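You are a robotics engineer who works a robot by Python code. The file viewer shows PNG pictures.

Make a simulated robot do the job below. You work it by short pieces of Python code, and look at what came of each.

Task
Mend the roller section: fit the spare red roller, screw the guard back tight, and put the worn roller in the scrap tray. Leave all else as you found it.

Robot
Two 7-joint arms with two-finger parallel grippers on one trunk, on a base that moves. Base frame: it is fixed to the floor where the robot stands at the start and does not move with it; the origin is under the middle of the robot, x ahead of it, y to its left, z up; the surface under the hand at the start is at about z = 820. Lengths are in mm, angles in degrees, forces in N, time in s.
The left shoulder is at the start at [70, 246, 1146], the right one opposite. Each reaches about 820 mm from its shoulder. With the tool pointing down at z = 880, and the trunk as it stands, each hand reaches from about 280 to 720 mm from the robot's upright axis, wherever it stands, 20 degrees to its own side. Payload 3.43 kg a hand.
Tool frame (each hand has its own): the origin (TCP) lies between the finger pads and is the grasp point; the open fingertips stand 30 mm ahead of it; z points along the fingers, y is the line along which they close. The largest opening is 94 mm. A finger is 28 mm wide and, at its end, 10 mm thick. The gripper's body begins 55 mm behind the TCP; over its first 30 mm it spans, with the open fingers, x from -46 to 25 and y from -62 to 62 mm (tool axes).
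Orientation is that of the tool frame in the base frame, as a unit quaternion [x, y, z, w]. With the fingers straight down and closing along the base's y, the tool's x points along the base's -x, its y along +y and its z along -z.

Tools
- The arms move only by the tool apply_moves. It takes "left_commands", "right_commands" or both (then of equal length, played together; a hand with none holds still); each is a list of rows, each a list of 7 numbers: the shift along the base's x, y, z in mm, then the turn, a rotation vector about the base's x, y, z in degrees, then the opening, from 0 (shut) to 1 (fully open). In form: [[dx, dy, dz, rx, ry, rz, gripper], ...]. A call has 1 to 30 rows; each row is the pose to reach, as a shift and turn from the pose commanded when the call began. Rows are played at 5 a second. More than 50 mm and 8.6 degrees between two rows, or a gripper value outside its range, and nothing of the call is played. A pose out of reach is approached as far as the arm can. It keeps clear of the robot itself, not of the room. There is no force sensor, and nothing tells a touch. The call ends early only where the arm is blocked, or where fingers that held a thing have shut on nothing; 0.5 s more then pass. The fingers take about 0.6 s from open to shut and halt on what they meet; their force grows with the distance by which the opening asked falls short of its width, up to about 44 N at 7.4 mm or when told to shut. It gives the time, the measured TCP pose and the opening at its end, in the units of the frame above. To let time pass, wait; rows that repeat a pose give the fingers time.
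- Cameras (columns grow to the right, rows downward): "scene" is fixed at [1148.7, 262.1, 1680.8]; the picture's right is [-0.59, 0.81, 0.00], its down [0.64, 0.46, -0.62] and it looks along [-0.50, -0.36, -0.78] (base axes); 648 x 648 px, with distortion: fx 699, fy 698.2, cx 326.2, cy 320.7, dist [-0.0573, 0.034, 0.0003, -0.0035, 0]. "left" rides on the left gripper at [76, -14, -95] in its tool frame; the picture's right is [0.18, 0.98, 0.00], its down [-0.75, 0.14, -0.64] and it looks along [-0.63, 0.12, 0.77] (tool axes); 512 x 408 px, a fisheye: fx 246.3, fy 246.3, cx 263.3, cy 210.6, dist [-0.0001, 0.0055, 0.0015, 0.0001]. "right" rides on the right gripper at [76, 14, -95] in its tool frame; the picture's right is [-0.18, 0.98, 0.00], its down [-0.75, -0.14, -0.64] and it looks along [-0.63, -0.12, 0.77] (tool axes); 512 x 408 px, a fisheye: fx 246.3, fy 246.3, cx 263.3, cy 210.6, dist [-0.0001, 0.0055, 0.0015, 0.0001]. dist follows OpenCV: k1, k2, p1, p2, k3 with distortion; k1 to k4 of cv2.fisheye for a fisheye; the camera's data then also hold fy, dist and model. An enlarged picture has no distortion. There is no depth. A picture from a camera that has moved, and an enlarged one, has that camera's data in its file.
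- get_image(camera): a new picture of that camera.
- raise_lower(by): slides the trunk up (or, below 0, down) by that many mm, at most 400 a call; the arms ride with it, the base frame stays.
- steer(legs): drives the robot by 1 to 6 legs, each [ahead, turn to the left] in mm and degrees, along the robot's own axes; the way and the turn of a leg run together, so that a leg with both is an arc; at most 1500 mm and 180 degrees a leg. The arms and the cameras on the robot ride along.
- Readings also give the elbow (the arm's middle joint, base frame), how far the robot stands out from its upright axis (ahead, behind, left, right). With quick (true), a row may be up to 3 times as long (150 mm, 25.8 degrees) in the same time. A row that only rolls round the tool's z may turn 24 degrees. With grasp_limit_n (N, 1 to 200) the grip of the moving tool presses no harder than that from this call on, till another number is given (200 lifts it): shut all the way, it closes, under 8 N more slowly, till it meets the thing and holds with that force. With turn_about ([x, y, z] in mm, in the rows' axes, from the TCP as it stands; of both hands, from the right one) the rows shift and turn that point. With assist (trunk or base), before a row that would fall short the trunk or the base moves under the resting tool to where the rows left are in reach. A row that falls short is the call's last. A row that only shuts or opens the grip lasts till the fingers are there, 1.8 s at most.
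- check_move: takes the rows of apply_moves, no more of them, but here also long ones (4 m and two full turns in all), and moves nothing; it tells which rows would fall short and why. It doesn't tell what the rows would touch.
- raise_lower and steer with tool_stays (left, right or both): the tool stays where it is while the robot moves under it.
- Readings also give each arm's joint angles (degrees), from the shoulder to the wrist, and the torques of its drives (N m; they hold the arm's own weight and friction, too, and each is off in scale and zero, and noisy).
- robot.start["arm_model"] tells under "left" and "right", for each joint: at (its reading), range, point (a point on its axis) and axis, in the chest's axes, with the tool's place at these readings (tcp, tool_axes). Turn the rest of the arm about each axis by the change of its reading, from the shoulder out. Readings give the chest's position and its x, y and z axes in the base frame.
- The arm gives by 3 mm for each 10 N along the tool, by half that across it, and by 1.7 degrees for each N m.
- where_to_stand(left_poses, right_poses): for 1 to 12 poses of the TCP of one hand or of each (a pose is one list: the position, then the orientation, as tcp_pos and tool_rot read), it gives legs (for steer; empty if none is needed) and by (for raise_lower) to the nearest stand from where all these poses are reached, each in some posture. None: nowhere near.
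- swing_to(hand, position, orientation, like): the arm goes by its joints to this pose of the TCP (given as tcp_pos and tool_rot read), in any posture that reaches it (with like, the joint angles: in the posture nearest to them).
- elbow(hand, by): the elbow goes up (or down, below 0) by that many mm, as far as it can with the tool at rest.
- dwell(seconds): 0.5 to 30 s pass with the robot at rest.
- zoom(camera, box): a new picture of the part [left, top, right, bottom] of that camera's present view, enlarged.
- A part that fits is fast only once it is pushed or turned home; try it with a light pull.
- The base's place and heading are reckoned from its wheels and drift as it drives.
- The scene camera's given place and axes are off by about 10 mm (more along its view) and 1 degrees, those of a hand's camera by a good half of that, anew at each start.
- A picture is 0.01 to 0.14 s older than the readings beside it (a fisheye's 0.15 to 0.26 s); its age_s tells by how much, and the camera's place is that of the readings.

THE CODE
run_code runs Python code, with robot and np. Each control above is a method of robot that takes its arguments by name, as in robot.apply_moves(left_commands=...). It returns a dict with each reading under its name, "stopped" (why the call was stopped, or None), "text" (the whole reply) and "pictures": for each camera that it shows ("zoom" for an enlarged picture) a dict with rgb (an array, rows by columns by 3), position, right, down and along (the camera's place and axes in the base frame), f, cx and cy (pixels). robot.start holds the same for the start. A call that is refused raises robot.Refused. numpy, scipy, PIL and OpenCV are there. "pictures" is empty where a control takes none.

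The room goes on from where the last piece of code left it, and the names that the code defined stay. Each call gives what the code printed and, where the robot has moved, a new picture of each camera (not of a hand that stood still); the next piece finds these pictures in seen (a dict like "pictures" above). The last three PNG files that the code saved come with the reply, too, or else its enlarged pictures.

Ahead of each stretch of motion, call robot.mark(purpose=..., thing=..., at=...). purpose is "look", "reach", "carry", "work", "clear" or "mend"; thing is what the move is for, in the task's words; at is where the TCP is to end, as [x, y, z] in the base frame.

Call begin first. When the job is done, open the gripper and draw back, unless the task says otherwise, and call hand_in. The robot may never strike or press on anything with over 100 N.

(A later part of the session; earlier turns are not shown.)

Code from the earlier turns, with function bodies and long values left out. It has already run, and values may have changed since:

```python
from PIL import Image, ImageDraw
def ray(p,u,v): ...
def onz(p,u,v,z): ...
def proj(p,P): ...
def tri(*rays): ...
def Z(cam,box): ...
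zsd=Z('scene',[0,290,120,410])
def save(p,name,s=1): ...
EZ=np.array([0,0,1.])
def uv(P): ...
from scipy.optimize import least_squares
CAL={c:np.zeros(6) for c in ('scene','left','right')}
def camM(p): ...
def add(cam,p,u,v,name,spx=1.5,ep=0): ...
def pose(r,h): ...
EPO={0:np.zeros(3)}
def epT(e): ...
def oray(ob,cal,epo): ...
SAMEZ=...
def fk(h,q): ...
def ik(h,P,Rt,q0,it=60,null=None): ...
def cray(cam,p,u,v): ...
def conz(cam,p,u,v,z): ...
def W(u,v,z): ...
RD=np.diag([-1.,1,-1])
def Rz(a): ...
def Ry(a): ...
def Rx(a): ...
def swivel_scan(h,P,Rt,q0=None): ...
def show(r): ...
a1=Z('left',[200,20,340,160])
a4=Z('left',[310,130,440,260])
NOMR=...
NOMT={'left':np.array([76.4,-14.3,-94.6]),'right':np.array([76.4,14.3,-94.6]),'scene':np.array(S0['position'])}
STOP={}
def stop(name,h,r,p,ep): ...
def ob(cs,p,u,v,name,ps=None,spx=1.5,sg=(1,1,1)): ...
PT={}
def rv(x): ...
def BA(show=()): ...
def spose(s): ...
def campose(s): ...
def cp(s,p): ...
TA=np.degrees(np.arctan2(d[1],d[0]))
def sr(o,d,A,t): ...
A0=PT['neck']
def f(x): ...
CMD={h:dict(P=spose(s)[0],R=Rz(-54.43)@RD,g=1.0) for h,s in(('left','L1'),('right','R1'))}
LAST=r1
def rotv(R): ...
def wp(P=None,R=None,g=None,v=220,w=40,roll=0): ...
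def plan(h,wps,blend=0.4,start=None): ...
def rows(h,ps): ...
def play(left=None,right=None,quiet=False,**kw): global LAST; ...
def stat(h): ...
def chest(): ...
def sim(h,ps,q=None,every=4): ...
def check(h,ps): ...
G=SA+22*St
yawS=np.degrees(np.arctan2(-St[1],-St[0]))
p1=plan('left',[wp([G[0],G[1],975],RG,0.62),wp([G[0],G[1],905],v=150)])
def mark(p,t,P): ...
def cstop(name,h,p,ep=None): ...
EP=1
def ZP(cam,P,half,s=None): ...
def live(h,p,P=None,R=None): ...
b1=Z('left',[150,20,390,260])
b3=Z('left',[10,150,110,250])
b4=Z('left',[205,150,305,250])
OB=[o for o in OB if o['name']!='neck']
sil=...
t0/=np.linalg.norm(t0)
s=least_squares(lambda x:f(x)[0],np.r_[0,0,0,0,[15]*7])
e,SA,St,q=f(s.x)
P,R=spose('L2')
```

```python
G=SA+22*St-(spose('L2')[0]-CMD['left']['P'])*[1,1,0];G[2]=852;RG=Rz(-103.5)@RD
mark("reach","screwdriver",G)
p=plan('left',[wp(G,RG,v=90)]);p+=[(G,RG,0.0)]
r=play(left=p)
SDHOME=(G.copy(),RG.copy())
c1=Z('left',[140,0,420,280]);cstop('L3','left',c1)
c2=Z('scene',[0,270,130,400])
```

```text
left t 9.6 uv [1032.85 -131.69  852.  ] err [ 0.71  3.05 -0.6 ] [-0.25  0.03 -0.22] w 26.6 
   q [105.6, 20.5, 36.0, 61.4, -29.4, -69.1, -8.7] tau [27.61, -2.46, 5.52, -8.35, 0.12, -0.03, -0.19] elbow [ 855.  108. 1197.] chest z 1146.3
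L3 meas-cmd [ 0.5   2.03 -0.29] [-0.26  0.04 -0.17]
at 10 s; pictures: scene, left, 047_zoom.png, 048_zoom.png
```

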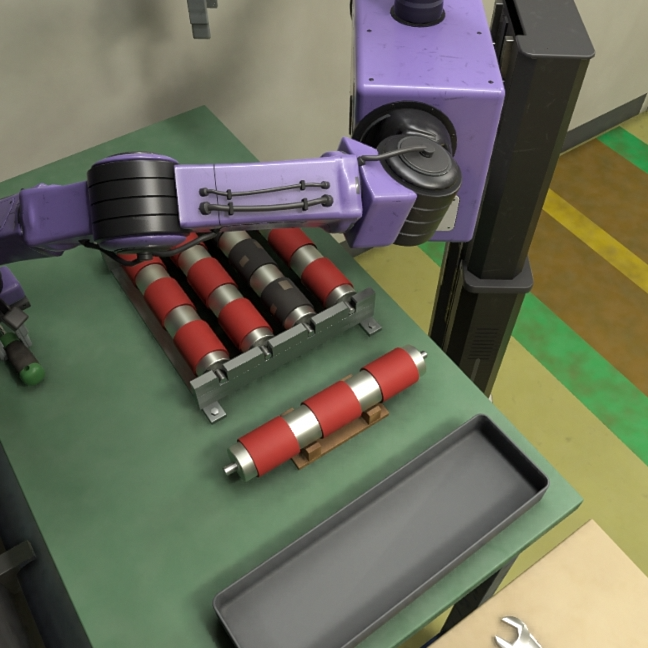

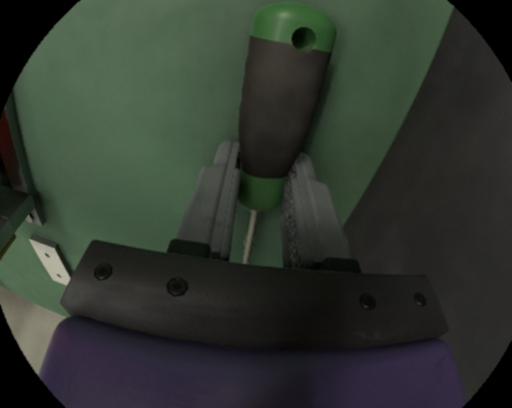

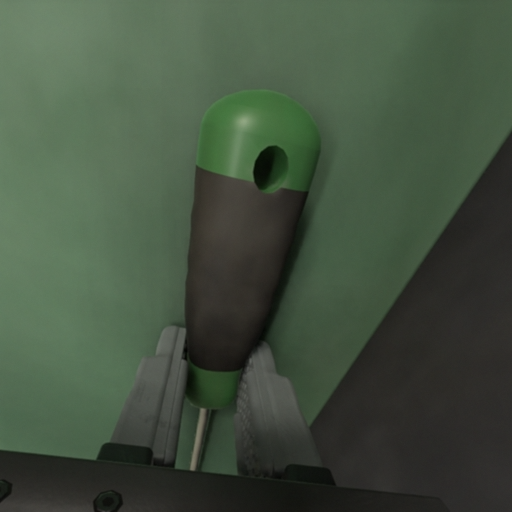

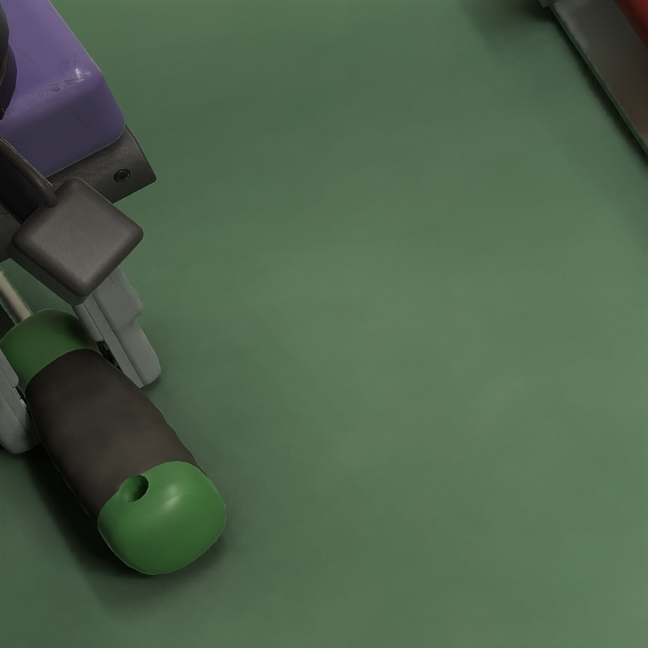

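```python
C,Rc=chest();C0=C*[1,1,0];HD=-54.43
bear,tilt=80,50
RL=Rz(HD+bear)@Ry(tilt)@RD;PL=C0+Rz(HD)@[480,40,1050]
RRr=Rz(HD+bear)@Ry(tilt-90+3.3)@RD
PR=PL+RL@[50,0,20.5-50*np.tan(np.radians(3.3))]
print(RL.T@RRr[:,2])
pL=plan('left',[wp(G+[0,0,110],v=180),wp(PL,RL)])
pR=plan('right',[wp(PR-85*RRr[:,2],RRr,0.66,v=150,w=30)])
pR=[(CMD['right']['P'],CMD['right']['R'],1.0)]*(len(pL)+3-len(pR))+pR
# clearance between screwdriver and right fingertips / rollers on the way
for i in range(0,len(pR),2):
    P,R,_=pL[min(i,len(pL)-1)];tip=P+R@[-118,0,27];end=P+R@[88,0,15];cam=P+R@[76,-14,-95];Q,S,_=pR[i]
    print(i,uv(tip).round(),uv(end).round(),(S.T@(end-Q)).round(),(S.T@(cam-Q)).round())
check('left',pL);check('right',pR)
```

```text
[-1.    0.    0.06]
0 [1044. -249.  835.] [1025.  -44.  847.] [-191.  609.  226.] [-189.  591.  116.]
2 [1044. -249.  898.] [1025.  -44.  910.] [-191.  609.  163.] [-189.  591.   53.]
4 [1043. -251.  937.] [1000.  -50.  955.] [-175.  591.  118.] [-181.  574.    8.]
6 [1038. -250.  938.] [953. -65. 971.] [-145.  551.  101.] [-167.  541.   -8.]
8 [1029. -243.  938.] [906. -86. 991.] [-130.  498.   88.] [-167.  499.  -17.]
10 [1014. -232.  936.] [ 865. -112. 1012.] [-158.  400.  104.] [-214.  412.    8.]
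12 [ 992. -218.  934.] [ 829. -140. 1034.] [-171.  298.  114.] [-245.  316.   33.]
14 [ 963. -203.  933.] [ 799. -171. 1055.] [-163.  200.  115.] [-253.  221.   52.]
16 [ 928. -189.  934.] [ 777. -200. 1074.] [-139.  121.  105.] [-239.  142.   61.]
18 [ 886. -177.  936.] [ 760. -229. 1092.] [-102.   58.   86.] [-209.   76.   62.]
20 [ 843. -169.  941.] [ 749. -252. 1106.] [-59.  15.  64.] [-170.   29.   56.]
22 [ 836. -169.  942.] [ 748. -255. 1108.] [-19.   1.  53.] [-130.   -4.   55.]
24 [ 836. -169.  942.] [ 748. -255. 1108.] [-0.  0. 47.] [-111.  -14.   53.]
every row is in reach
every row is in reach
at 10 s; pictures: scene
```

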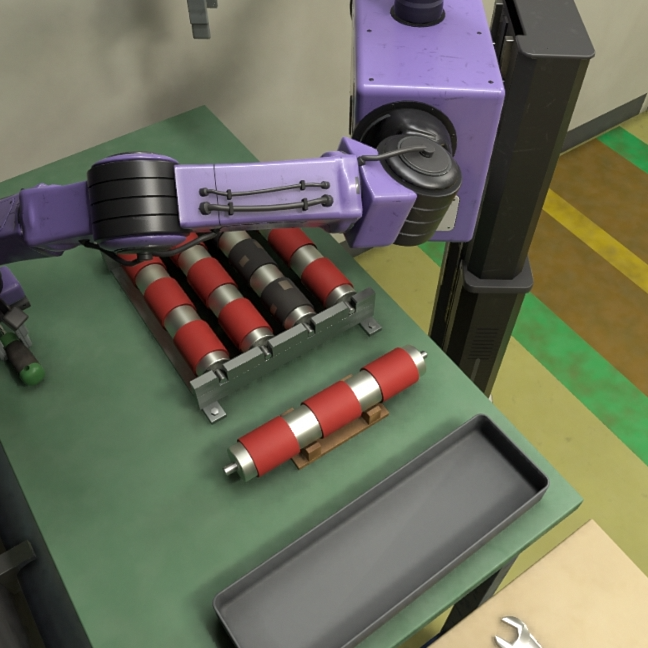

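```python
mark("carry","screwdriver",PL)
r=play(left=pL,right=pR)
d1=Z('left',[140,0,420,280]);cstop('L4','left',d1)
d2=Z('right',[170,40,350,220]);cstop('R4','right',d2)
```

```text
left t 15.1 uv [ 796.68 -207.18 1050.  ] err [ 1.53  1.86 -0.4 ] [ 0.3  -0.14 -0.03] w 26.6 
   q [139.8, 24.0, 29.4, 101.7, 33.7, -57.6, 93.5] tau [20.95, -1.23, 6.63, -9.71, 0.69, 0.0, -0.22] elbow [ 798.  170. 1335.] chest z 1145.7
right t 15.1 uv [ 727.79 -274.65 1145.13] err [ 0.15  2.15 -0.03] [-0.28 -0.03 -0.21] w 63.0 
   q [124.8, 47.2, 75.8, 109.5, -31.8, -69.7, -3.9] tau [12.92, -1.62, 7.25, -3.02, 0.21, 0.44, 0.11] elbow [ 332. -464. 1265.] chest z 1145.7
L4 meas-cmd [ 1.42  1.43 -0.6 ] [ 0.28 -0.08 -0.09]
R4 meas-cmd [-0.76  1.76 -0.84] [-0.25 -0.11 -0.13]
at 15 s; pictures: scene, right, left, 054_zoom.png, 055_zoom.png
```

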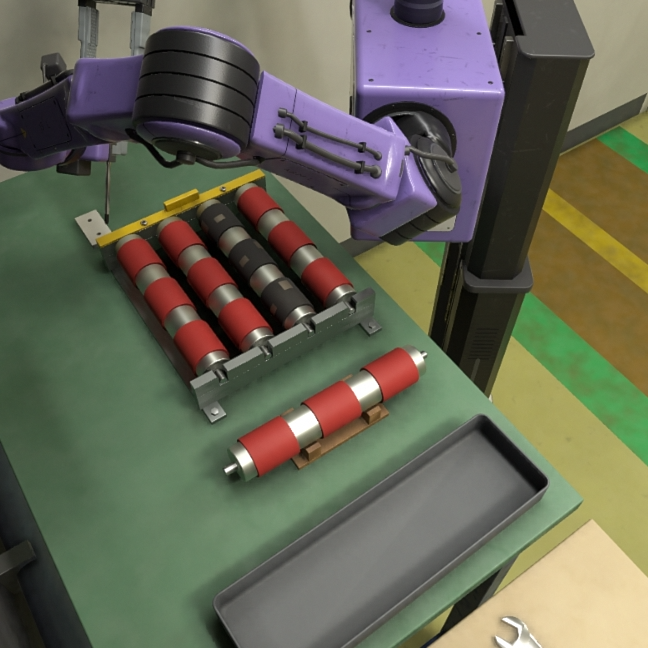

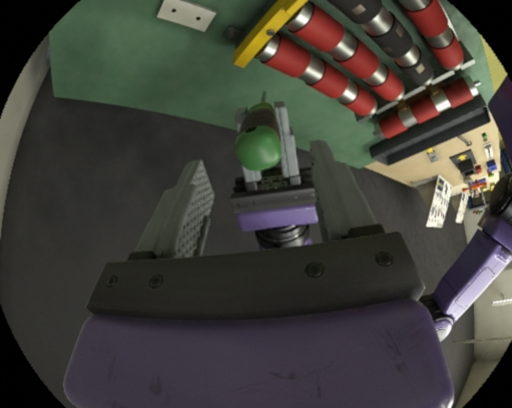

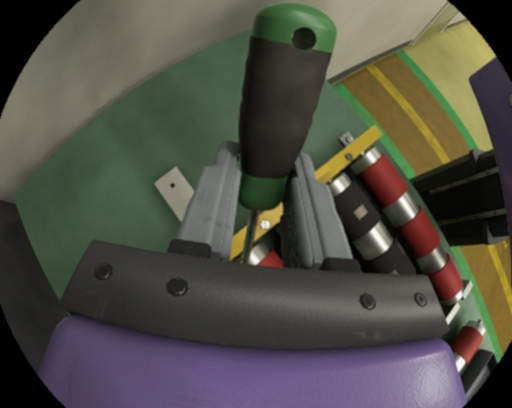

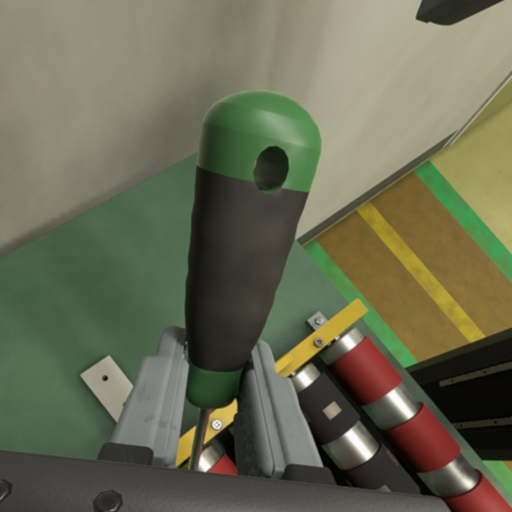

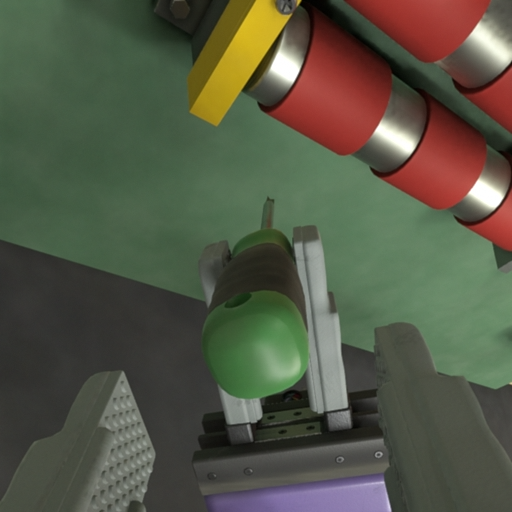

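```python
def tiles(items,name='t.png',cols=3,half=40,sc=5):
    # items: (picture, u, v, label): enlarged crops with ticks
    T=[]
    for p,u,v,lab in items:
        u0,v0=int(round(u))-half,int(round(v))-half
        im=Image.fromarray(p['rgb']).crop((u0,v0,u0+2*half,v0+2*half)).resize((2*half*sc,)*2,Image.BICUBIC);D=ImageDraw.Draw(im)
        for k in range(2*half):
            if (u0+k)%10==0: D.line([((k+.5)*sc,0),((k+.5)*sc,8)],fill='cyan');D.text(((k+.5)*sc-8,9),str(u0+k),fill='cyan')
            if (v0+k)%10==0: D.line([(0,(k+.5)*sc),(8,(k+.5)*sc)],fill='cyan');D.text((10,(k+.5)*sc-5),str(v0+k),fill='cyan')
        x,y=(u-u0+.5)*sc,(v-v0+.5)*sc;D.ellipse([x-2,y-2,x+2,y+2],fill='magenta');D.text((40,2*half*sc-14),f'{lab} {u:.1f},{v:.1f}',fill='white');T.append(im)
    s=2*half*sc;out=Image.new('RGB',(s*min(cols,len(T)),s*((len(T)-1)//cols+1)))
    for i,im in enumerate(T): out.paste(im,(s*(i%cols),s*(i//cols)))
    out.save(name)
def look(s,names,half=42,name='t.png',th=40,sc=5,ps=None):
    cam='scene' if s is None else STOP[s]['h'];out={};it=[]
    for n in names:
        P=PT[n] if ps is None else spose(ps)[0]+spose(ps)[1]@PT[n]
        z=ZP(cam,P,half if s else 54);out[n]=z;it.append((z,*proj(cp(s,z),P),n))
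    tiles(it,name,half=th,sc=sc);return out
zR=look('R4',['hL','hR','gFR','gFL','s2','bFR'],name='t1.png')
zL=look('L4',['hR','s1','s2','gNR','gNL','bNR'],name='t2.png')
zt=Z('scene',[55,150,163,258]);zt2=Z('right',[220,80,305,165])
tiles([(zt,315,425,'tip'),(zt2,268,100,'tip')],'t3.png',half=60,sc=4)
```

```text
at 15 s; pictures: t1.png, t2.png, t3.png
```

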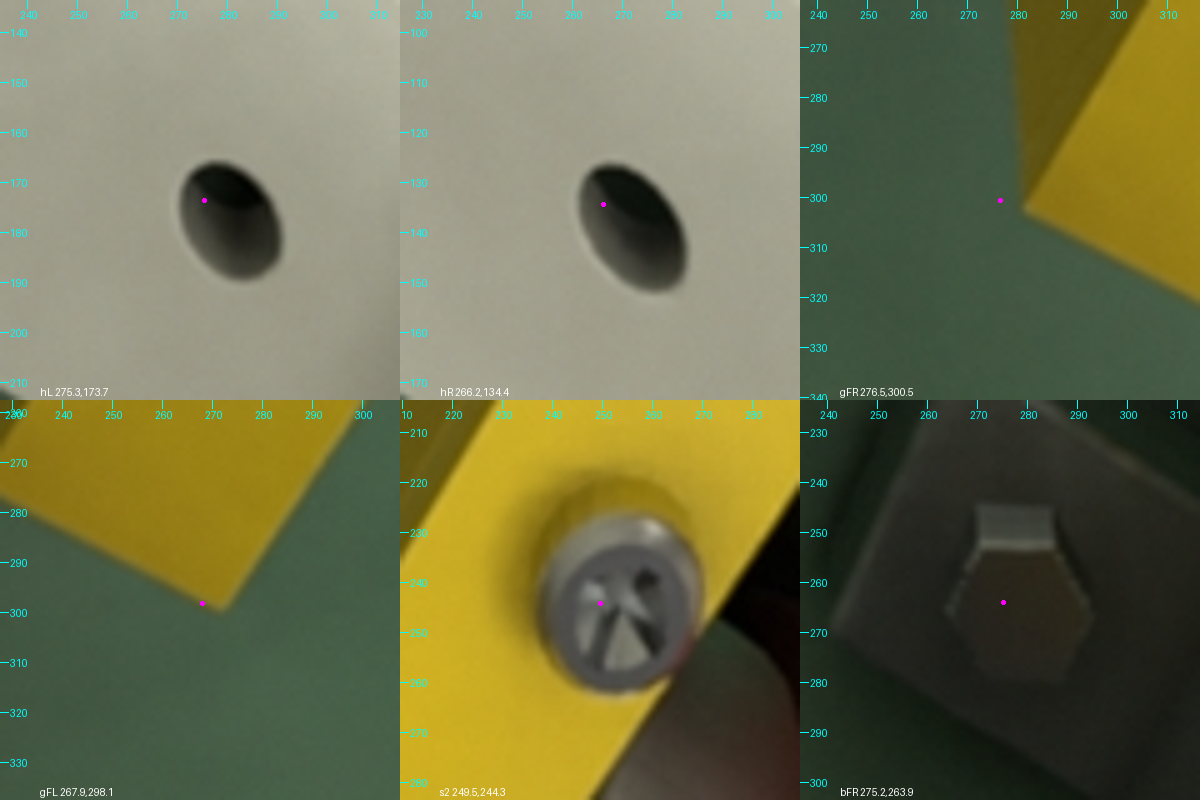

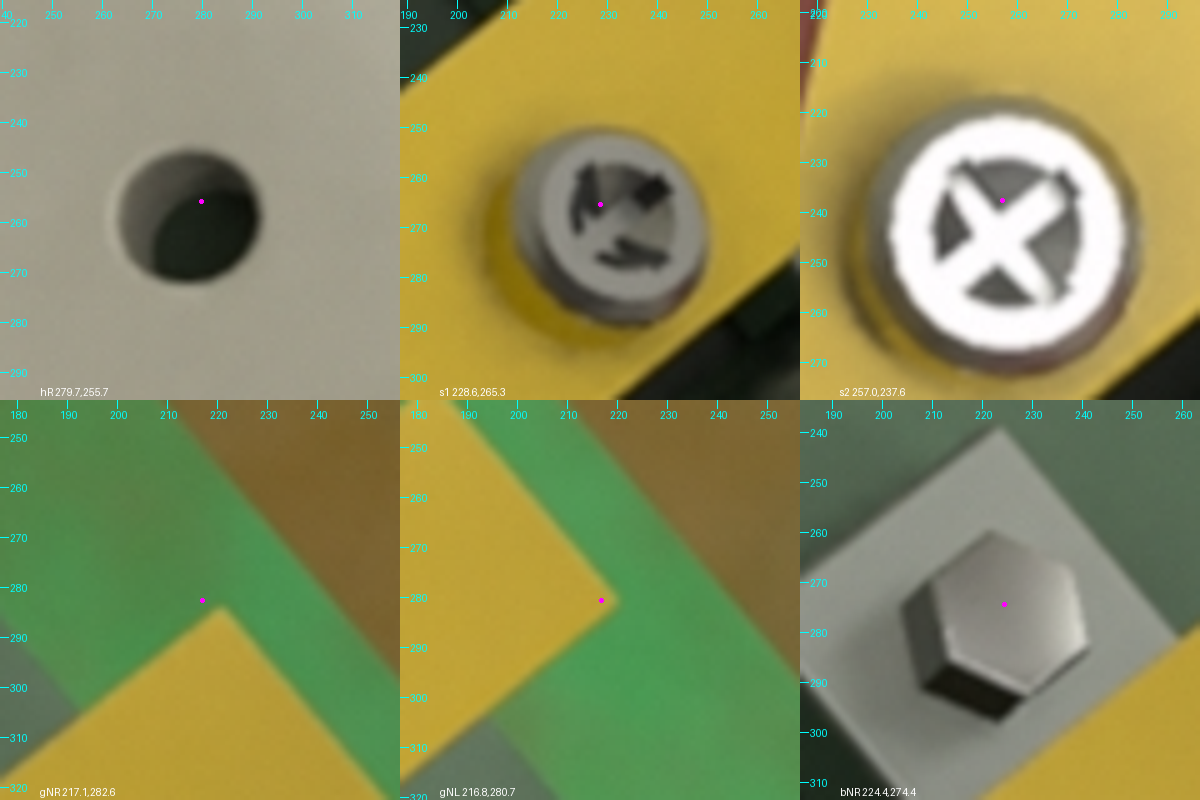

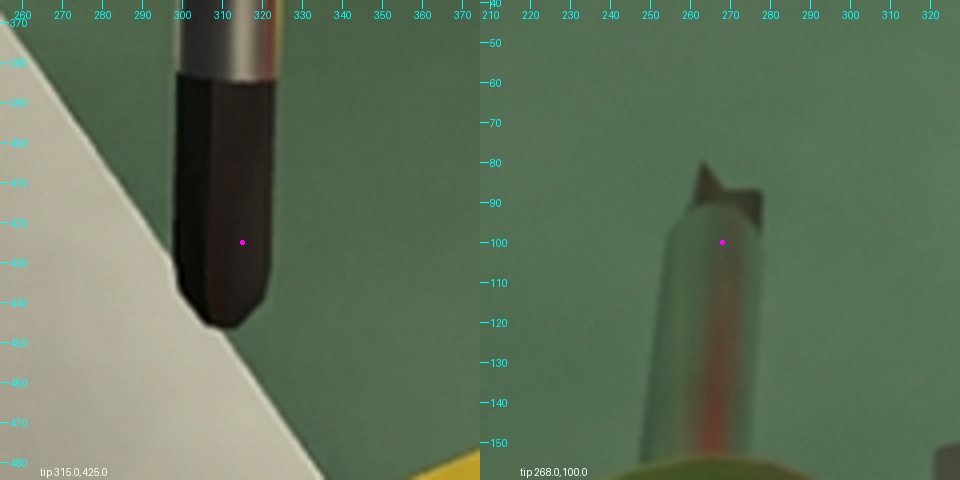

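```python
for n,(u,v) in dict(hL=(280.7,177.7),hR=(272,139),gFR=(281,302.3),gFL=(272,300),s2=(253.5,246.6),bFR=(278,266)).items(): ob('R4',zR[n],u,v,n,spx=1)
for n,(u,v) in dict(hR=(277.3,258.7),s1=(232.7,268),s2=(258,244),gNR=(221,283.5),gNL=(220.5,280.3),bNR=(225.5,276.3)).items(): ob('L4',zL[n],u,v,n,spx=1)
ob(None,zt,310,446,'tipL',ps='L4',spx=2);ob('R4',zt2,267,88,'tipL',ps='L4',spx=3)
BA(['tipL','tip','s1','s2','hL','hR','gFR','fing'])
P4,R4=spose('L4');P3,R3=spose('L3')
def tot(P,R,o,d): return R.T@(o-P),R.T@d
sil=[tot(P3,R3,*ray(cp(None,c2),*q)) for q in [(24,392),(33,425),(55,468),(80,503),(98,522),(82,322),(101,355),(130,382),(163,417),(195,462),(222,500)]]
sil+=[tot(P4,R4,*ray(cp('L4',d1),*q)) for q in [(186,385),(189,362),(185,300),(189,235),(196,167),(200,135),(250,358),(275,295),(293,240),(308,192),(320,155)]]
sil+=[tot(P4,R4,*ray(cp('R4',d2),*q)) for q in [(203,335),(309,345),(304,300),(213,290)]]
A0=np.array([-22,0,21.]);t0=A0-PT['tipL'];t0/=np.linalg.norm(t0);n0=np.array([0,1.,0])
def f(x):
    A=A0+x[0]*n0+x[1]*EZ;t=t0+x[2]*n0+x[3]*EZ;t=t/np.linalg.norm(t)
    q=np.array([sr(o,d,A,t) for o,d in sil])
    return np.r_[np.abs(q[:,1])-np.interp(q[:,0],[0,12,25,45,65,85,100],x[4:]),np.cross(PT['tipL']-A,t)*.5,x[:2]*.1,np.diff(x[4:],2)*.02],A,t,q
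s=least_squares(lambda x:f(x)[0],np.r_[0,0,0,0,[15]*7]);e,LA,Lt,q=f(s.x);print(s.x,LA,Lt,e.std());print(q.T)
print('from table',R3.T@(PT['tip']-P3))
Pr,Rr=spose('R4');print('in right frame: grip pt',Rr.T@(P4+R4@(LA+72*Lt)-Pr),'dir',np.degrees(Rr.T@R4@-Lt))
print('left fingertips edge',Rr.T@(P4+R4@[14,0,30]-Pr),Rr.T@(P4+R4@[14,0,5]-Pr))
```

```text
cost 26.7 {'scene': array([-0.37, -0.23, -0.78, 12.85, 14.32,  2.96]), 'left': array([-0.13, -0.4 ,  0.5 ,  1.25,  2.89,  8.65]), 'right': array([ 0.19, -0.54, -0.66,  4.55,  4.34, -1.63])} {0: array([5.51, 1.88, 0.98]), 1: array([0., 0., 0.])}
tipL [-118.48    0.14   28.02]  sd [0.78 0.73 1.23]
tip [ 908.97 -571.13  825.34] [1044.67 -247.12  825.34] sd [0.78 1.12 1.42]
s1 [ 533.85 -387.78  888.74] [ 630.45 -194.68  888.74] sd [0.65 0.6  0.85]
s2 [ 670.19 -434.64  888.73] [ 774.61 -195.03  888.73] sd [0.47 0.42 0.85]
hL [ 697.97 -531.87  826.52] [ 832.3  -278.08  826.52] sd [0.59 0.56 0.98]
hR [ 684.95 -569.89  826.51] [ 832.25 -318.26  826.51] sd [0.53 0.54 0.98]
gFR [ 739.97 -471.19  884.44] [ 852.46 -207.09  884.44] sd [0.55 0.51 0.84]
fing [13.48 47.76 30.13]  sd [0.19 0.2  0.77]
[ 0.42  1.08 -0.01  0.01 21.73 10.74 12.03 15.67 16.67 15.92 16.5 ] [-22.     0.42  22.08] [ 1.   -0.01 -0.06] 0.3874592949915694
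[[ 22.26  36.08  55.84  73.02  83.1    9.26  25.4   41.38  60.77  82.93 101.26  11.13  24.56  52.66  74.28  91.38  98.05  33.5   61.52  79.24  91.53  99.57
   99.6   98.52  61.56  63.42]
 [-11.43 -14.56 -16.25 -16.03 -14.93  13.25  12.17  14.36  16.12  16.02  15.93  11.63  11.6   16.06  16.82  16.63  16.37 -14.41 -16.46 -16.63 -16.56 -16.62
  -16.55  16.52  15.88 -17.3 ]]
from table [-117.88    0.73   26.89]
in right frame: grip pt [-0.7  -0.83 86.19] dir [-0.14  0.77 57.29]
left fingertips edge [  9.33  -0.47 122.77] [-15.62  -0.57 121.17]
at 15 s; pictures: none, as the robot has not moved
```

```python
c=CMD['right'];PRg=c['P']+c['R']@[-0.6,-0.7,87];RRg=c['R']@Rx(-0.5)
mark("reach","screwdriver",PRg)
p=plan('right',[wp(PRg,RRg,v=100)]);p+=[(PRg,RRg,0.0)]
r=play(right=p)
HO=dict(PL=CMD['left']['P'].copy(),RL=CMD['left']['R'].copy(),PR=PRg.copy(),RR=RRg.copy())
stat('left')
e1=Z('right',[170,40,350,260])
e2=Z('left',[140,0,420,280])
```

```text
right t 17.8 uv [ 765.77 -238.44 1075.73] err [1.33 1.06 0.67] [-0.08  0.08  0.2 ] w 32.8 
   q [117.7, 38.5, 72.9, 108.0, -41.8, -57.8, -4.5] tau [13.52, -0.02, 7.23, -3.13, -0.17, 0.55, 0.08] elbow [ 386. -459. 1250.] chest z 1145.8
left t 17.8 uv [ 796.68 -207.18 1050.  ] err [ 1.88  1.77 -0.5 ] [0.37 0.03 0.01] w 26.6 
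   q [139.8, 23.9, 29.4, 101.7, 33.8, -57.5, 93.6] tau [21.87, -2.48, 6.99, -8.9, 0.7, -0.38, -0.27] elbow [ 798.  170. 1335.] chest z 1145.8
at 18 s; pictures: scene, right, 084_zoom.png, 085_zoom.png
```

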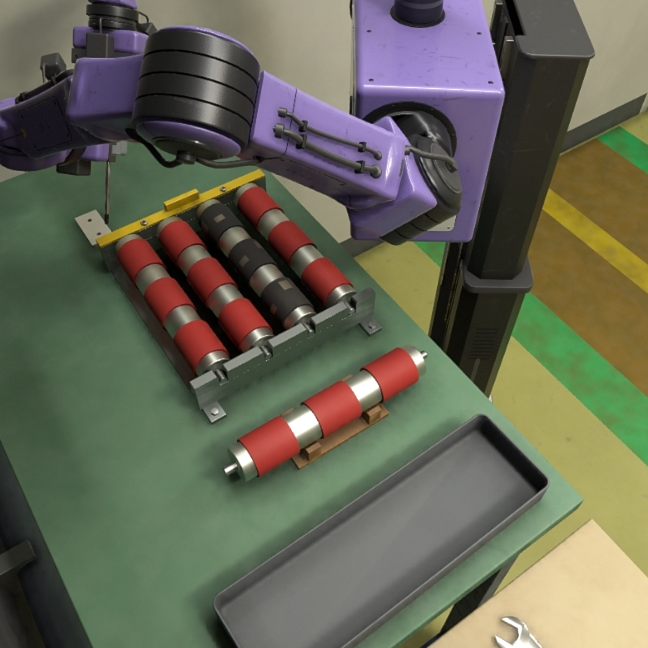

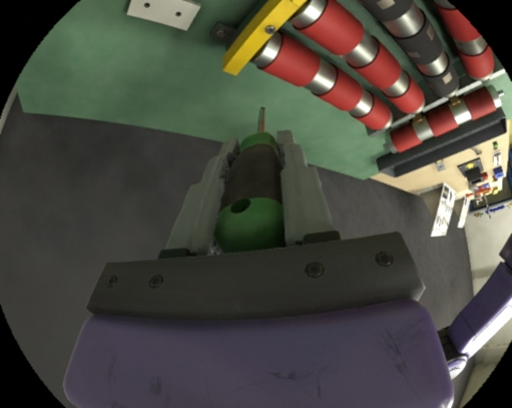

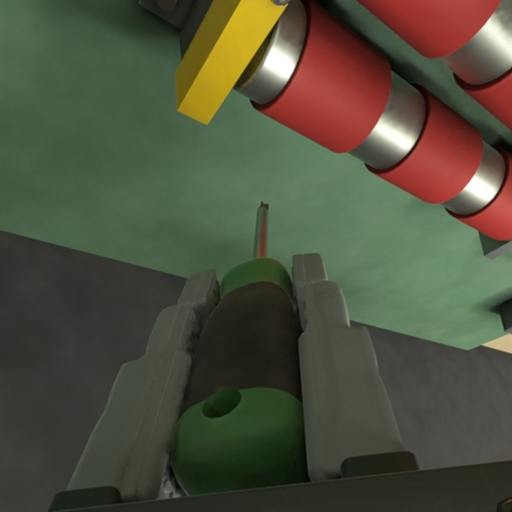

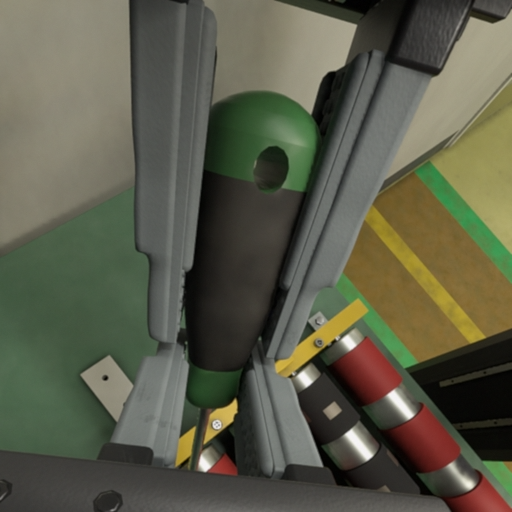

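```python
def spheres(h,P,R,g,sd=False):
    w=g*47+8;cy=-14 if h=='left' else 14
    L=[(0,s*w,z,16) for s in(1,-1) for z in(18,-5,-30)]+[(0,y,z,32) for y in(-38,0,38) for z in(-75,-100)]+[(-35,0,-75,24),(-35,0,-100,24),(80,cy,-105,30),(50,cy,-125,18),(0,0,-140,45),(0,0,-190,58)]
    if sd: L+=[(0,0,z,16) for z in(30,55)]+[(0,0,z,4) for z in(80,100,120,140,165)]
    L=np.array(L,float);return L[:,:3]@R.T+P,L[:,3]
def cur(h): return (CMD[h]['P'],CMD[h]['R'],CMD[h]['g'])
def clear(pL=None,pR=None):
    pL=pL or [cur('left')];pR=pR or [cur('right')];out=[]
    for i in range(max(len(pL),len(pR))):
        a,ra=spheres('left',*pL[min(i,len(pL)-1)]);P,R,g=pR[min(i,len(pR)-1)];b,rb=spheres('right',P,R,max(g,.35),True)
        out.append(int((np.linalg.norm(a[:,None]-b[None],axis=2)-ra[:,None]-rb[None]).min()))
    print('hand gap',out)
def RT(yaw): return Rz(TA+yaw)@RD
def yawof(R): return (np.degrees(np.arctan2(-R[1,0],-R[0,0]))-TA+180)%360-180
# recess directions
def ang(s,p,a,b,z):
    q=cp(s,p);d=uv(onz(q,*b,z)-onz(q,*a,z));return round(np.degrees(np.arctan2(d[1],d[0]))%90,1),round(np.linalg.norm(d),2)
print('s2',ang('L4',zL['s2'],(248,230.5),(268,257.5),888.7),ang('L4',zL['s2'],(271,234),(245,254),888.7),ang('L4',zL['s2'],(230,244),(284.5,244),886),ang('L4',zL['s2'],(234.5,244),(281.5,244),888.7))
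print('s1',ang('L4',zL['s1'],(225.5,258),(241,277),888.7),ang('L4',zL['s1'],(241,261),(224,274),888.7))
c=CMD['left']
pL=[(c['P'],c['R'],0.5)]+plan('left',[wp(c['P']-55*c['R'][:,2],v=150),wp(W(1015,-170,1030),RT(0),0.3,v=200)],start=dict(c,g=0.5))
TIP=np.array([0,0,167.7])
pR=[cur('right')]*5+plan('right',[wp(PT['s2']+[0,0,167.7+25],RT(-100),w=42)])
clear(pL,pR);sim('left',pL);sim('right',pR);print([int((P+R@TIP)[2]) for P,R,g in pR]);check('right',pR)
```

```text
s2 (np.float64(87.7), np.float64(6.32)) (np.float64(88.6), np.float64(6.28)) (np.float64(51.6), np.float64(10.48)) (np.float64(51.6), np.float64(8.95))
s1 (np.float64(89.3), np.float64(6.18)) (np.float64(88.6), np.float64(6.07))
hand gap [-1, 0, 9, 26, 37, 49, 65, 82, 97, 102, 107, 114, 121, 118, 115, 108, 101, 94, 87, 80, 75, 70, 66, 64, 64]
0 [140.  24.  30. 102.  34. -57.  93.] 0.0 elbow [ 802.  171. 1336.] wrist [ 901. -105. 1172.]
4 [143.  25.  26.  95.  31. -71.  98.] 0.0 elbow [ 796.  184. 1344.] wrist [ 946.  -87. 1214.]
8 [135.  14.  24.  74.  20. -85.  90.] 0.0 elbow [ 797.  121. 1327.] wrist [ 993. -134. 1230.]
12 [128.   7.  20.  60.   5. -86.  76.] 0.0 elbow [ 797.   75. 1300.] wrist [1014. -168. 1221.]
13 [127.   6.  20.  59.   4. -85.  75.] 0.0 elbow [ 797.   73. 1298.] wrist [1015. -170. 1220.]
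0 [118.  39.  73. 108. -42. -58.  -5.] 0.0 elbow [ 382. -459. 1250.] wrist [ 686. -319. 1228.]
4 [118.  39.  73. 108. -42. -58.  -5.] 0.0 elbow [ 382. -459. 1250.] wrist [ 686. -319. 1228.]
8 [128.  34.  64. 112. -47. -51.  26.] 0.0 elbow [ 384. -436. 1294.] wrist [ 679. -287. 1235.]
12 [141.  23.  55. 111. -43. -50.  62.] 0.0 elbow [ 398. -382. 1350.] wrist [ 687. -245. 1248.]
16 [148.  10.  50. 104. -29. -57.  90.] 0.0 elbow [ 419. -323. 1380.] wrist [ 712. -212. 1260.]
20 [150.  -1.  46.  95.  -9. -68. 115.] 0.0 elbow [ 443. -276. 1386.] wrist [ 747. -195. 1269.]
24 [149.  -7.  43.  87.   5. -78. 134.] 0.0 elbow [ 462. -253. 1380.] wrist [ 775. -195. 1271.]
[941, 941, 941, 941, 941, 940, 940, 938, 936, 934, 932, 930, 928, 926, 923, 921, 919, 918, 916, 915, 914, 913, 913, 913, 913]
every row is in reach
at 18 s; pictures: scene
```

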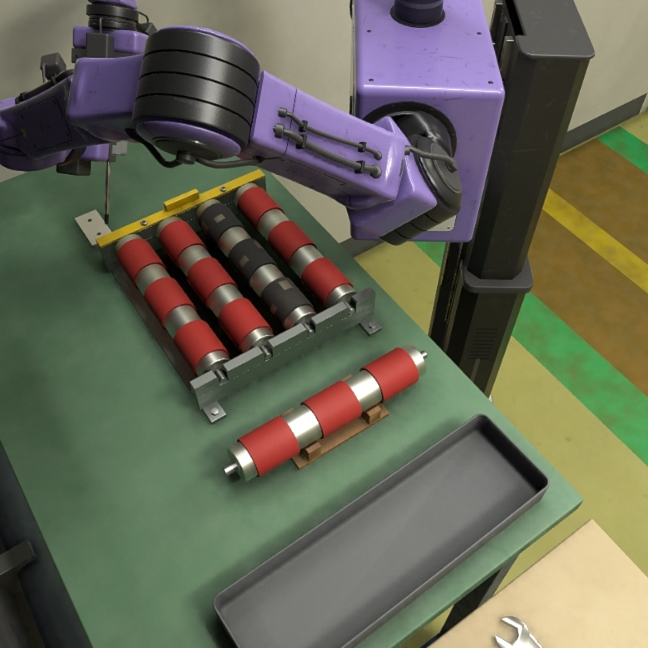

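```python
pR=[cur('right')]*5+plan('right',[wp(PT['s2']+[0,0,167.7+16],RT(-110),w=42)])
mark("carry","screwdriver",pR[-1][0])
r=play(left=pL,right=pR)
f1=ZP('right',PT['s2']+[0,0,8],42);cstop('R5','right',f1)
f2=ZP('scene',PT['s2']+[0,0,30],54)
```

```text
left t 24.0 uv [1015. -170. 1030.] err [ 0.97  2.18 -0.6 ] [0.   0.   0.19] w 27.8 
   q [127.3, 6.0, 19.0, 59.0, 5.0, -84.9, 74.1] tau [27.55, -0.23, 2.38, -12.09, 0.11, -0.01, -0.19] elbow [ 796.   73. 1298.] chest z 1145.7
right t 24.0 uv [ 774.61 -195.03 1072.43] err [0.02 1.53 2.17] [-0.08 -0.08 -0.09] w 32.8 
   q [149.6, -8.3, 41.3, 87.4, 6.1, -76.5, 142.7] tau [13.03, 5.91, 1.66, -5.55, -0.04, -0.06, 0.07] elbow [ 464. -247. 1379.] chest z 1145.7
R5 meas-cmd [-0.4   0.2   0.87] [-0.04 -0.07 -0.  ]
at 24 s; pictures: scene, right, left, 091_zoom.png, 093_zoom.png
```

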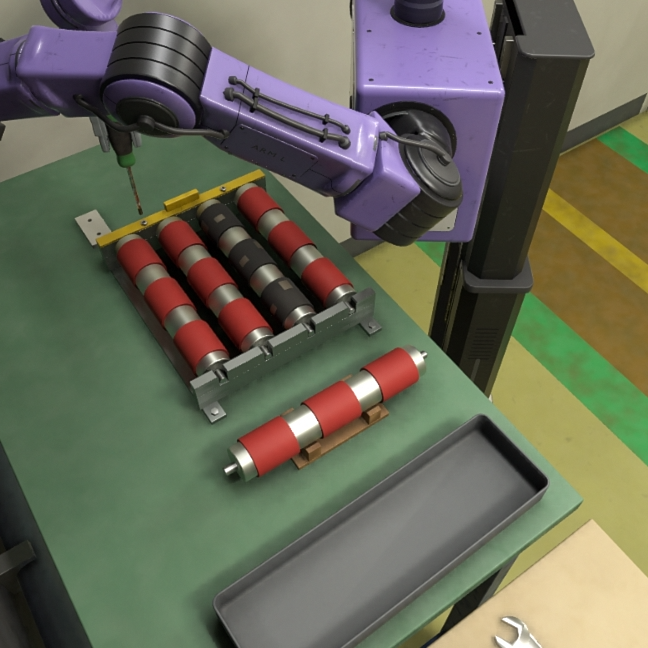

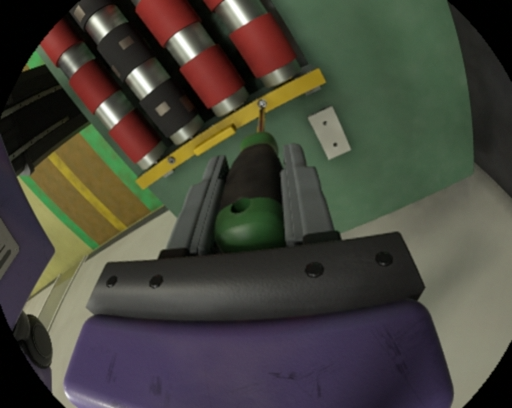

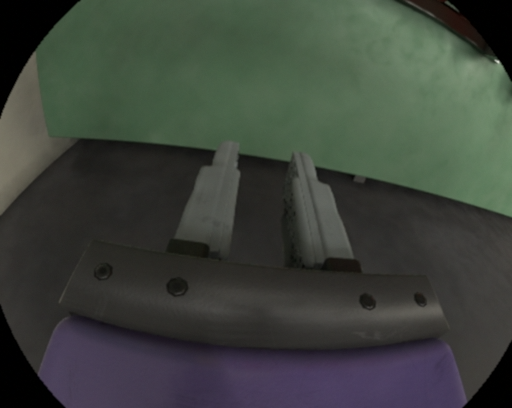

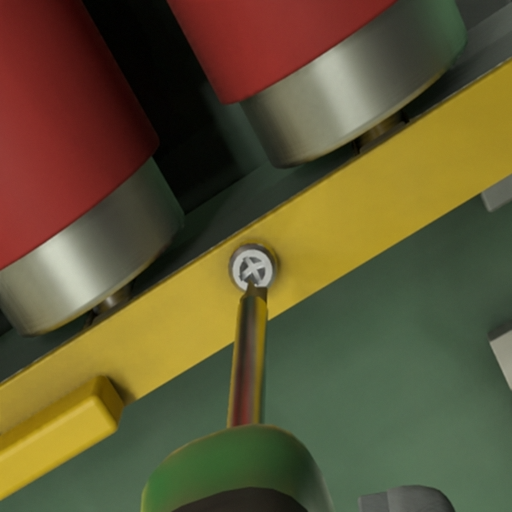

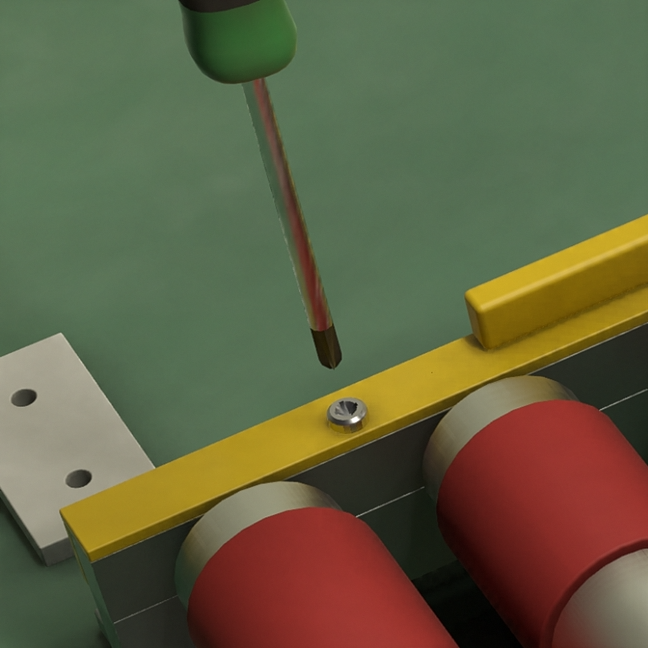

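```python
def bright(p,g=0.6):
    q=dict(p);q['rgb']=(255*(p['rgb']/255.)**g).astype(np.uint8);return q
tiles([(bright(f1),253,285,'r'),(bright(f2),338,385,'s'),(bright(f2),256,90,'top'),(bright(f1),246,415,'rtop')],'t1.png',cols=2,half=55,sc=6)
z5=look('R5',['hL','hR','gFR','gFL','s1','gNR'],name='t2.png')
```

```text
at 24 s; pictures: t1.png, t2.png
```

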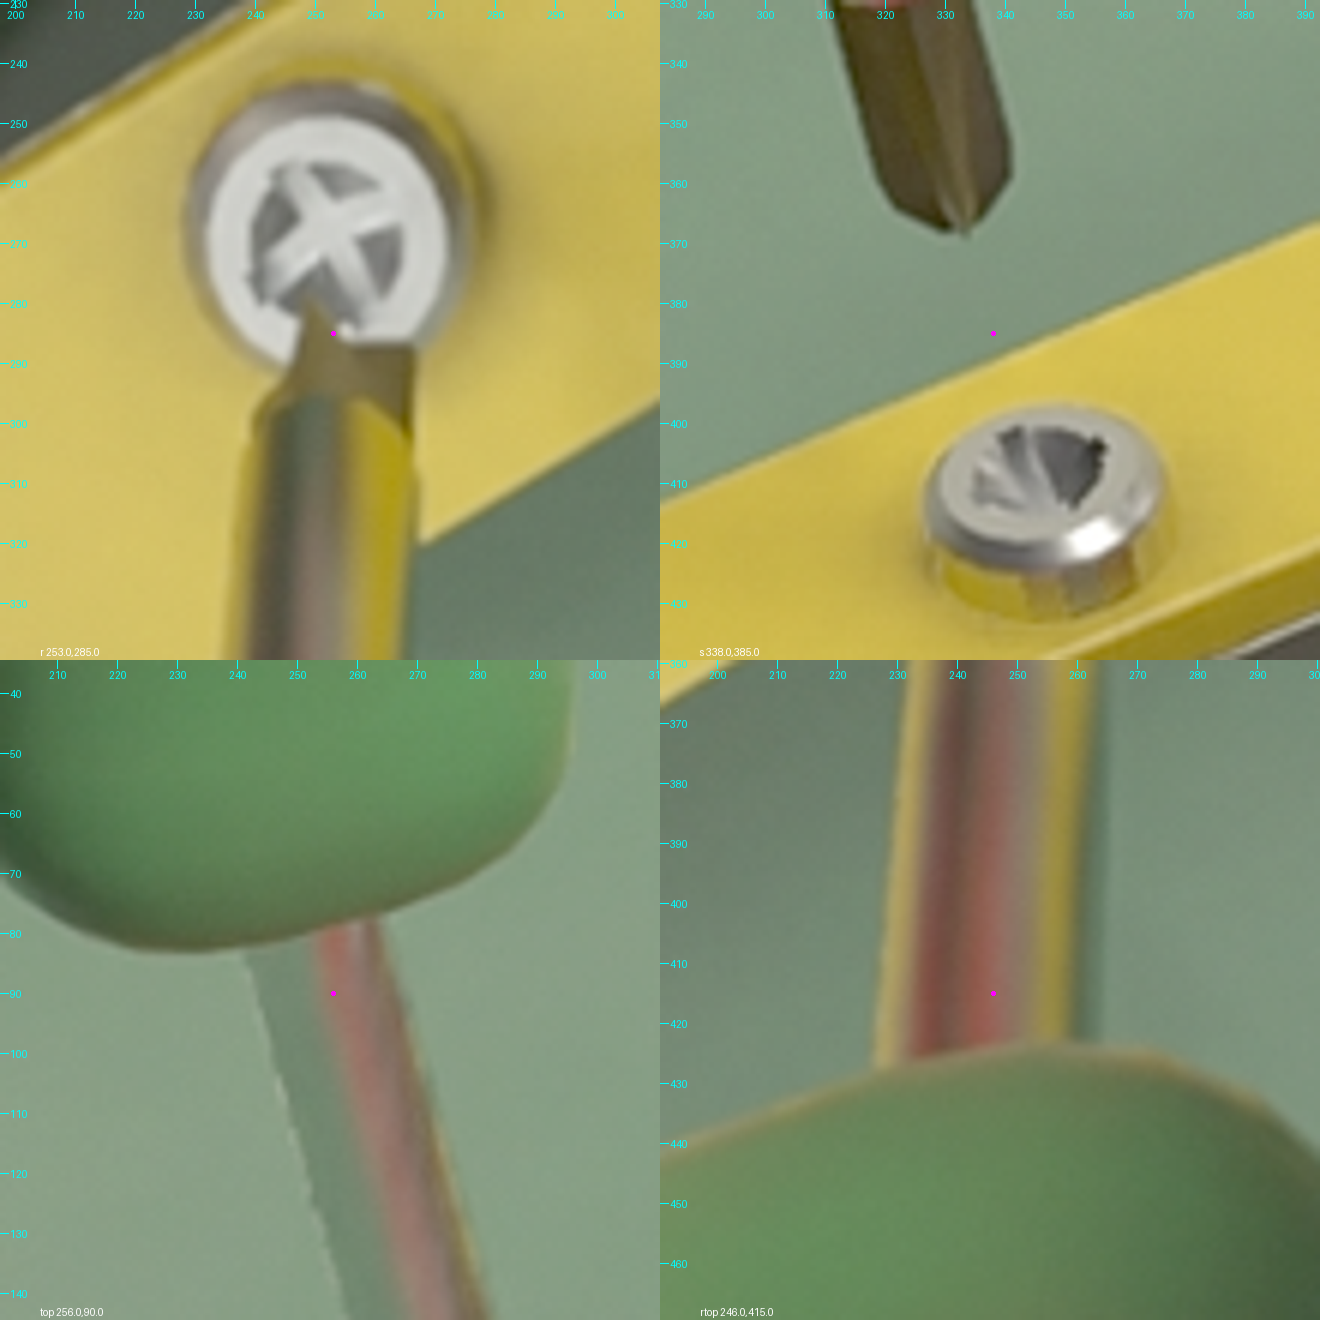

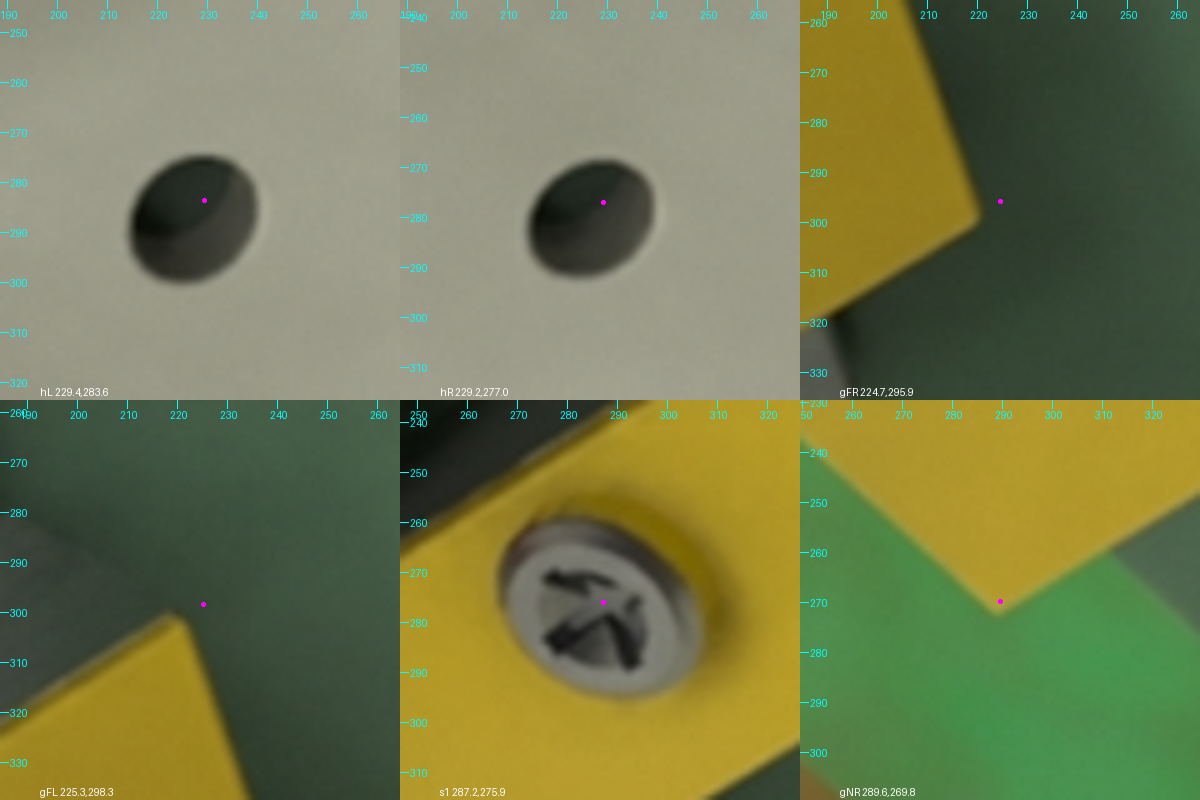

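```python
for n,(u,v) in dict(hL=(227.3,287.4),hR=(226.8,280.2),gFR=(221,299.7),gFL=(221.5,302.2),s1=(286,279),gNR=(289.2,272.6)).items(): ob('R5',z5[n],u,v,n,spx=1)
ob('R5',f1,252,270,'s2',spx=.7);ob(None,f2,346,407.5,'s2',spx=.7)
ob(None,f2,332,367,'tipR',ps='R5',spx=1);ob('R5',f1,254.3,289,'tipR',ps='R5',spx=2)
BA(['tipR','s1','s2','hL','hR'])
def plane(s,p,a,b):
    q=cp(s,p) if not isinstance(s,dict) else s;o,d1=ray(q,*a);_,d2=ray(q,*b);n=np.cross(d1,d2);return o,n/np.linalg.norm(n)
def line2(pl1,pl2,z):
    t=np.cross(pl1[1],pl2[1]);t/=np.linalg.norm(t)*-np.sign(t[2])
    return np.linalg.solve([pl1[1],pl2[1],EZ],[pl1[1]@pl1[0],pl2[1]@pl2[0],z]),t
pa=plane(None,f2,(255,90),(332,367));pb=plane('R5',f1,(245.3,420),(251.2,330));print(uv(pa[1]),uv(pb[1]))
P5,R5=spose('R5');tipw=P5+R5@PT['tipR'];print('tip-s2',uv(tipw-PT['s2']))
A,t=line2(pa,pb,tipw[2]);print(uv(A-PT['s2']),R5.T@(A-P5),np.degrees(R5.T@t))
print('dist of s2 from planes',(PT['s2']-pa[0])@pa[1],(PT['s2']-pb[0])@pb[1],'pose-cmd',uv(P5-CMD['right']['P']))
```

```text
cost 29.3 {'scene': array([-0.33, -0.27, -0.8 , 14.  , 14.93,  3.84]), 'left': array([-0.12, -0.44,  0.49,  1.36,  2.72,  8.85]), 'right': array([ 0.24, -0.61, -0.66,  4.89,  4.34, -1.68])} {0: array([5.25, 2.01, 1.01]), 1: array([0., 0., 0.])}
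tipR [ -0.01   0.09 169.03]  sd [0.72 0.39 1.19]
s1 [ 533.57 -387.81  888.66] [ 630.2  -194.8   888.66] sd [0.55 0.49 0.81]
s2 [ 669.82 -434.58  888.69] [ 774.25 -195.09  888.69] sd [0.37 0.35 0.8 ]
hL [ 697.58 -532.05  826.21] [ 831.99 -278.37  826.21] sd [0.43 0.43 0.94]
hR [ 684.59 -569.98  826.19] [ 831.94 -318.47  826.19] sd [0.42 0.44 0.94]
[ 0.97 -0.26 -0.  ] [ 0.82 -0.57  0.  ]
tip-s2 [ 0.83  0.07 15.49]
[ 0.99  0.56 15.49] [  0.5    0.08 169.03] [-0.59 -0.07 57.29]
dist of s2 from planes -0.8028284919099974 -0.5414843078840301 pose-cmd [0.11 0.14 0.79]
at 24 s; pictures: none, as the robot has not moved
```

```python
P=CMD['right']['P']+W(-0.85,-0.2,0);ZH=P[2]-15.5   # commanded z with the tip level with the head's top
S2C=P.copy()
mark("work","far guard screw",[P[0],P[1],ZH-4])
r=play(right=plan('right',[wp([P[0],P[1],ZH+4],RT(-107),v=40),wp([P[0],P[1],ZH-4],v=12)]))
BOX2=[90,165,198,273]
def sv(box=None): return Z('scene',box or BOX2)
def rvw(): return Z('right',[220,62,305,147])
g1=rvw();g2=sv();cstop('R6','right',g1)
def pr(p,P,s=None): return proj(cp(s,p),P)
tiles([(bright(g1),255,275,'r'),(bright(g2),*pr(g2,PT['s2']+[0,0,5]),'s')],'t1.png',cols=2,half=55,sc=6)
print(ZH,pr(g2,PT['s2']),pr(g2,PT['s2']+[0,0,10]),pr(f2,tipw),pr(f2,tipw+[0,0,14]))
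```

```text
right t 25.5 uv [ 773.76 -195.23 1052.93] err [-0.33  1.22  1.37] [-0.24 -0.41 -0.06] w 32.8 
   q [148.4, -8.7, 41.1, 88.9, 3.8, -73.1, 139.4] tau [10.68, 3.94, 1.34, -4.08, 0.13, -0.01, 0.05] elbow [ 471. -247. 1377.] chest z 1145.8
R6 meas-cmd [-1.21  0.51  1.65] [-0.21 -0.32 -0.  ]
1056.925991555181 [322.53 342.2 ] [314.95 314.82] [332.06 366.84] [321.18 327.6 ]
at 25 s; pictures: scene, right, t1.png
```

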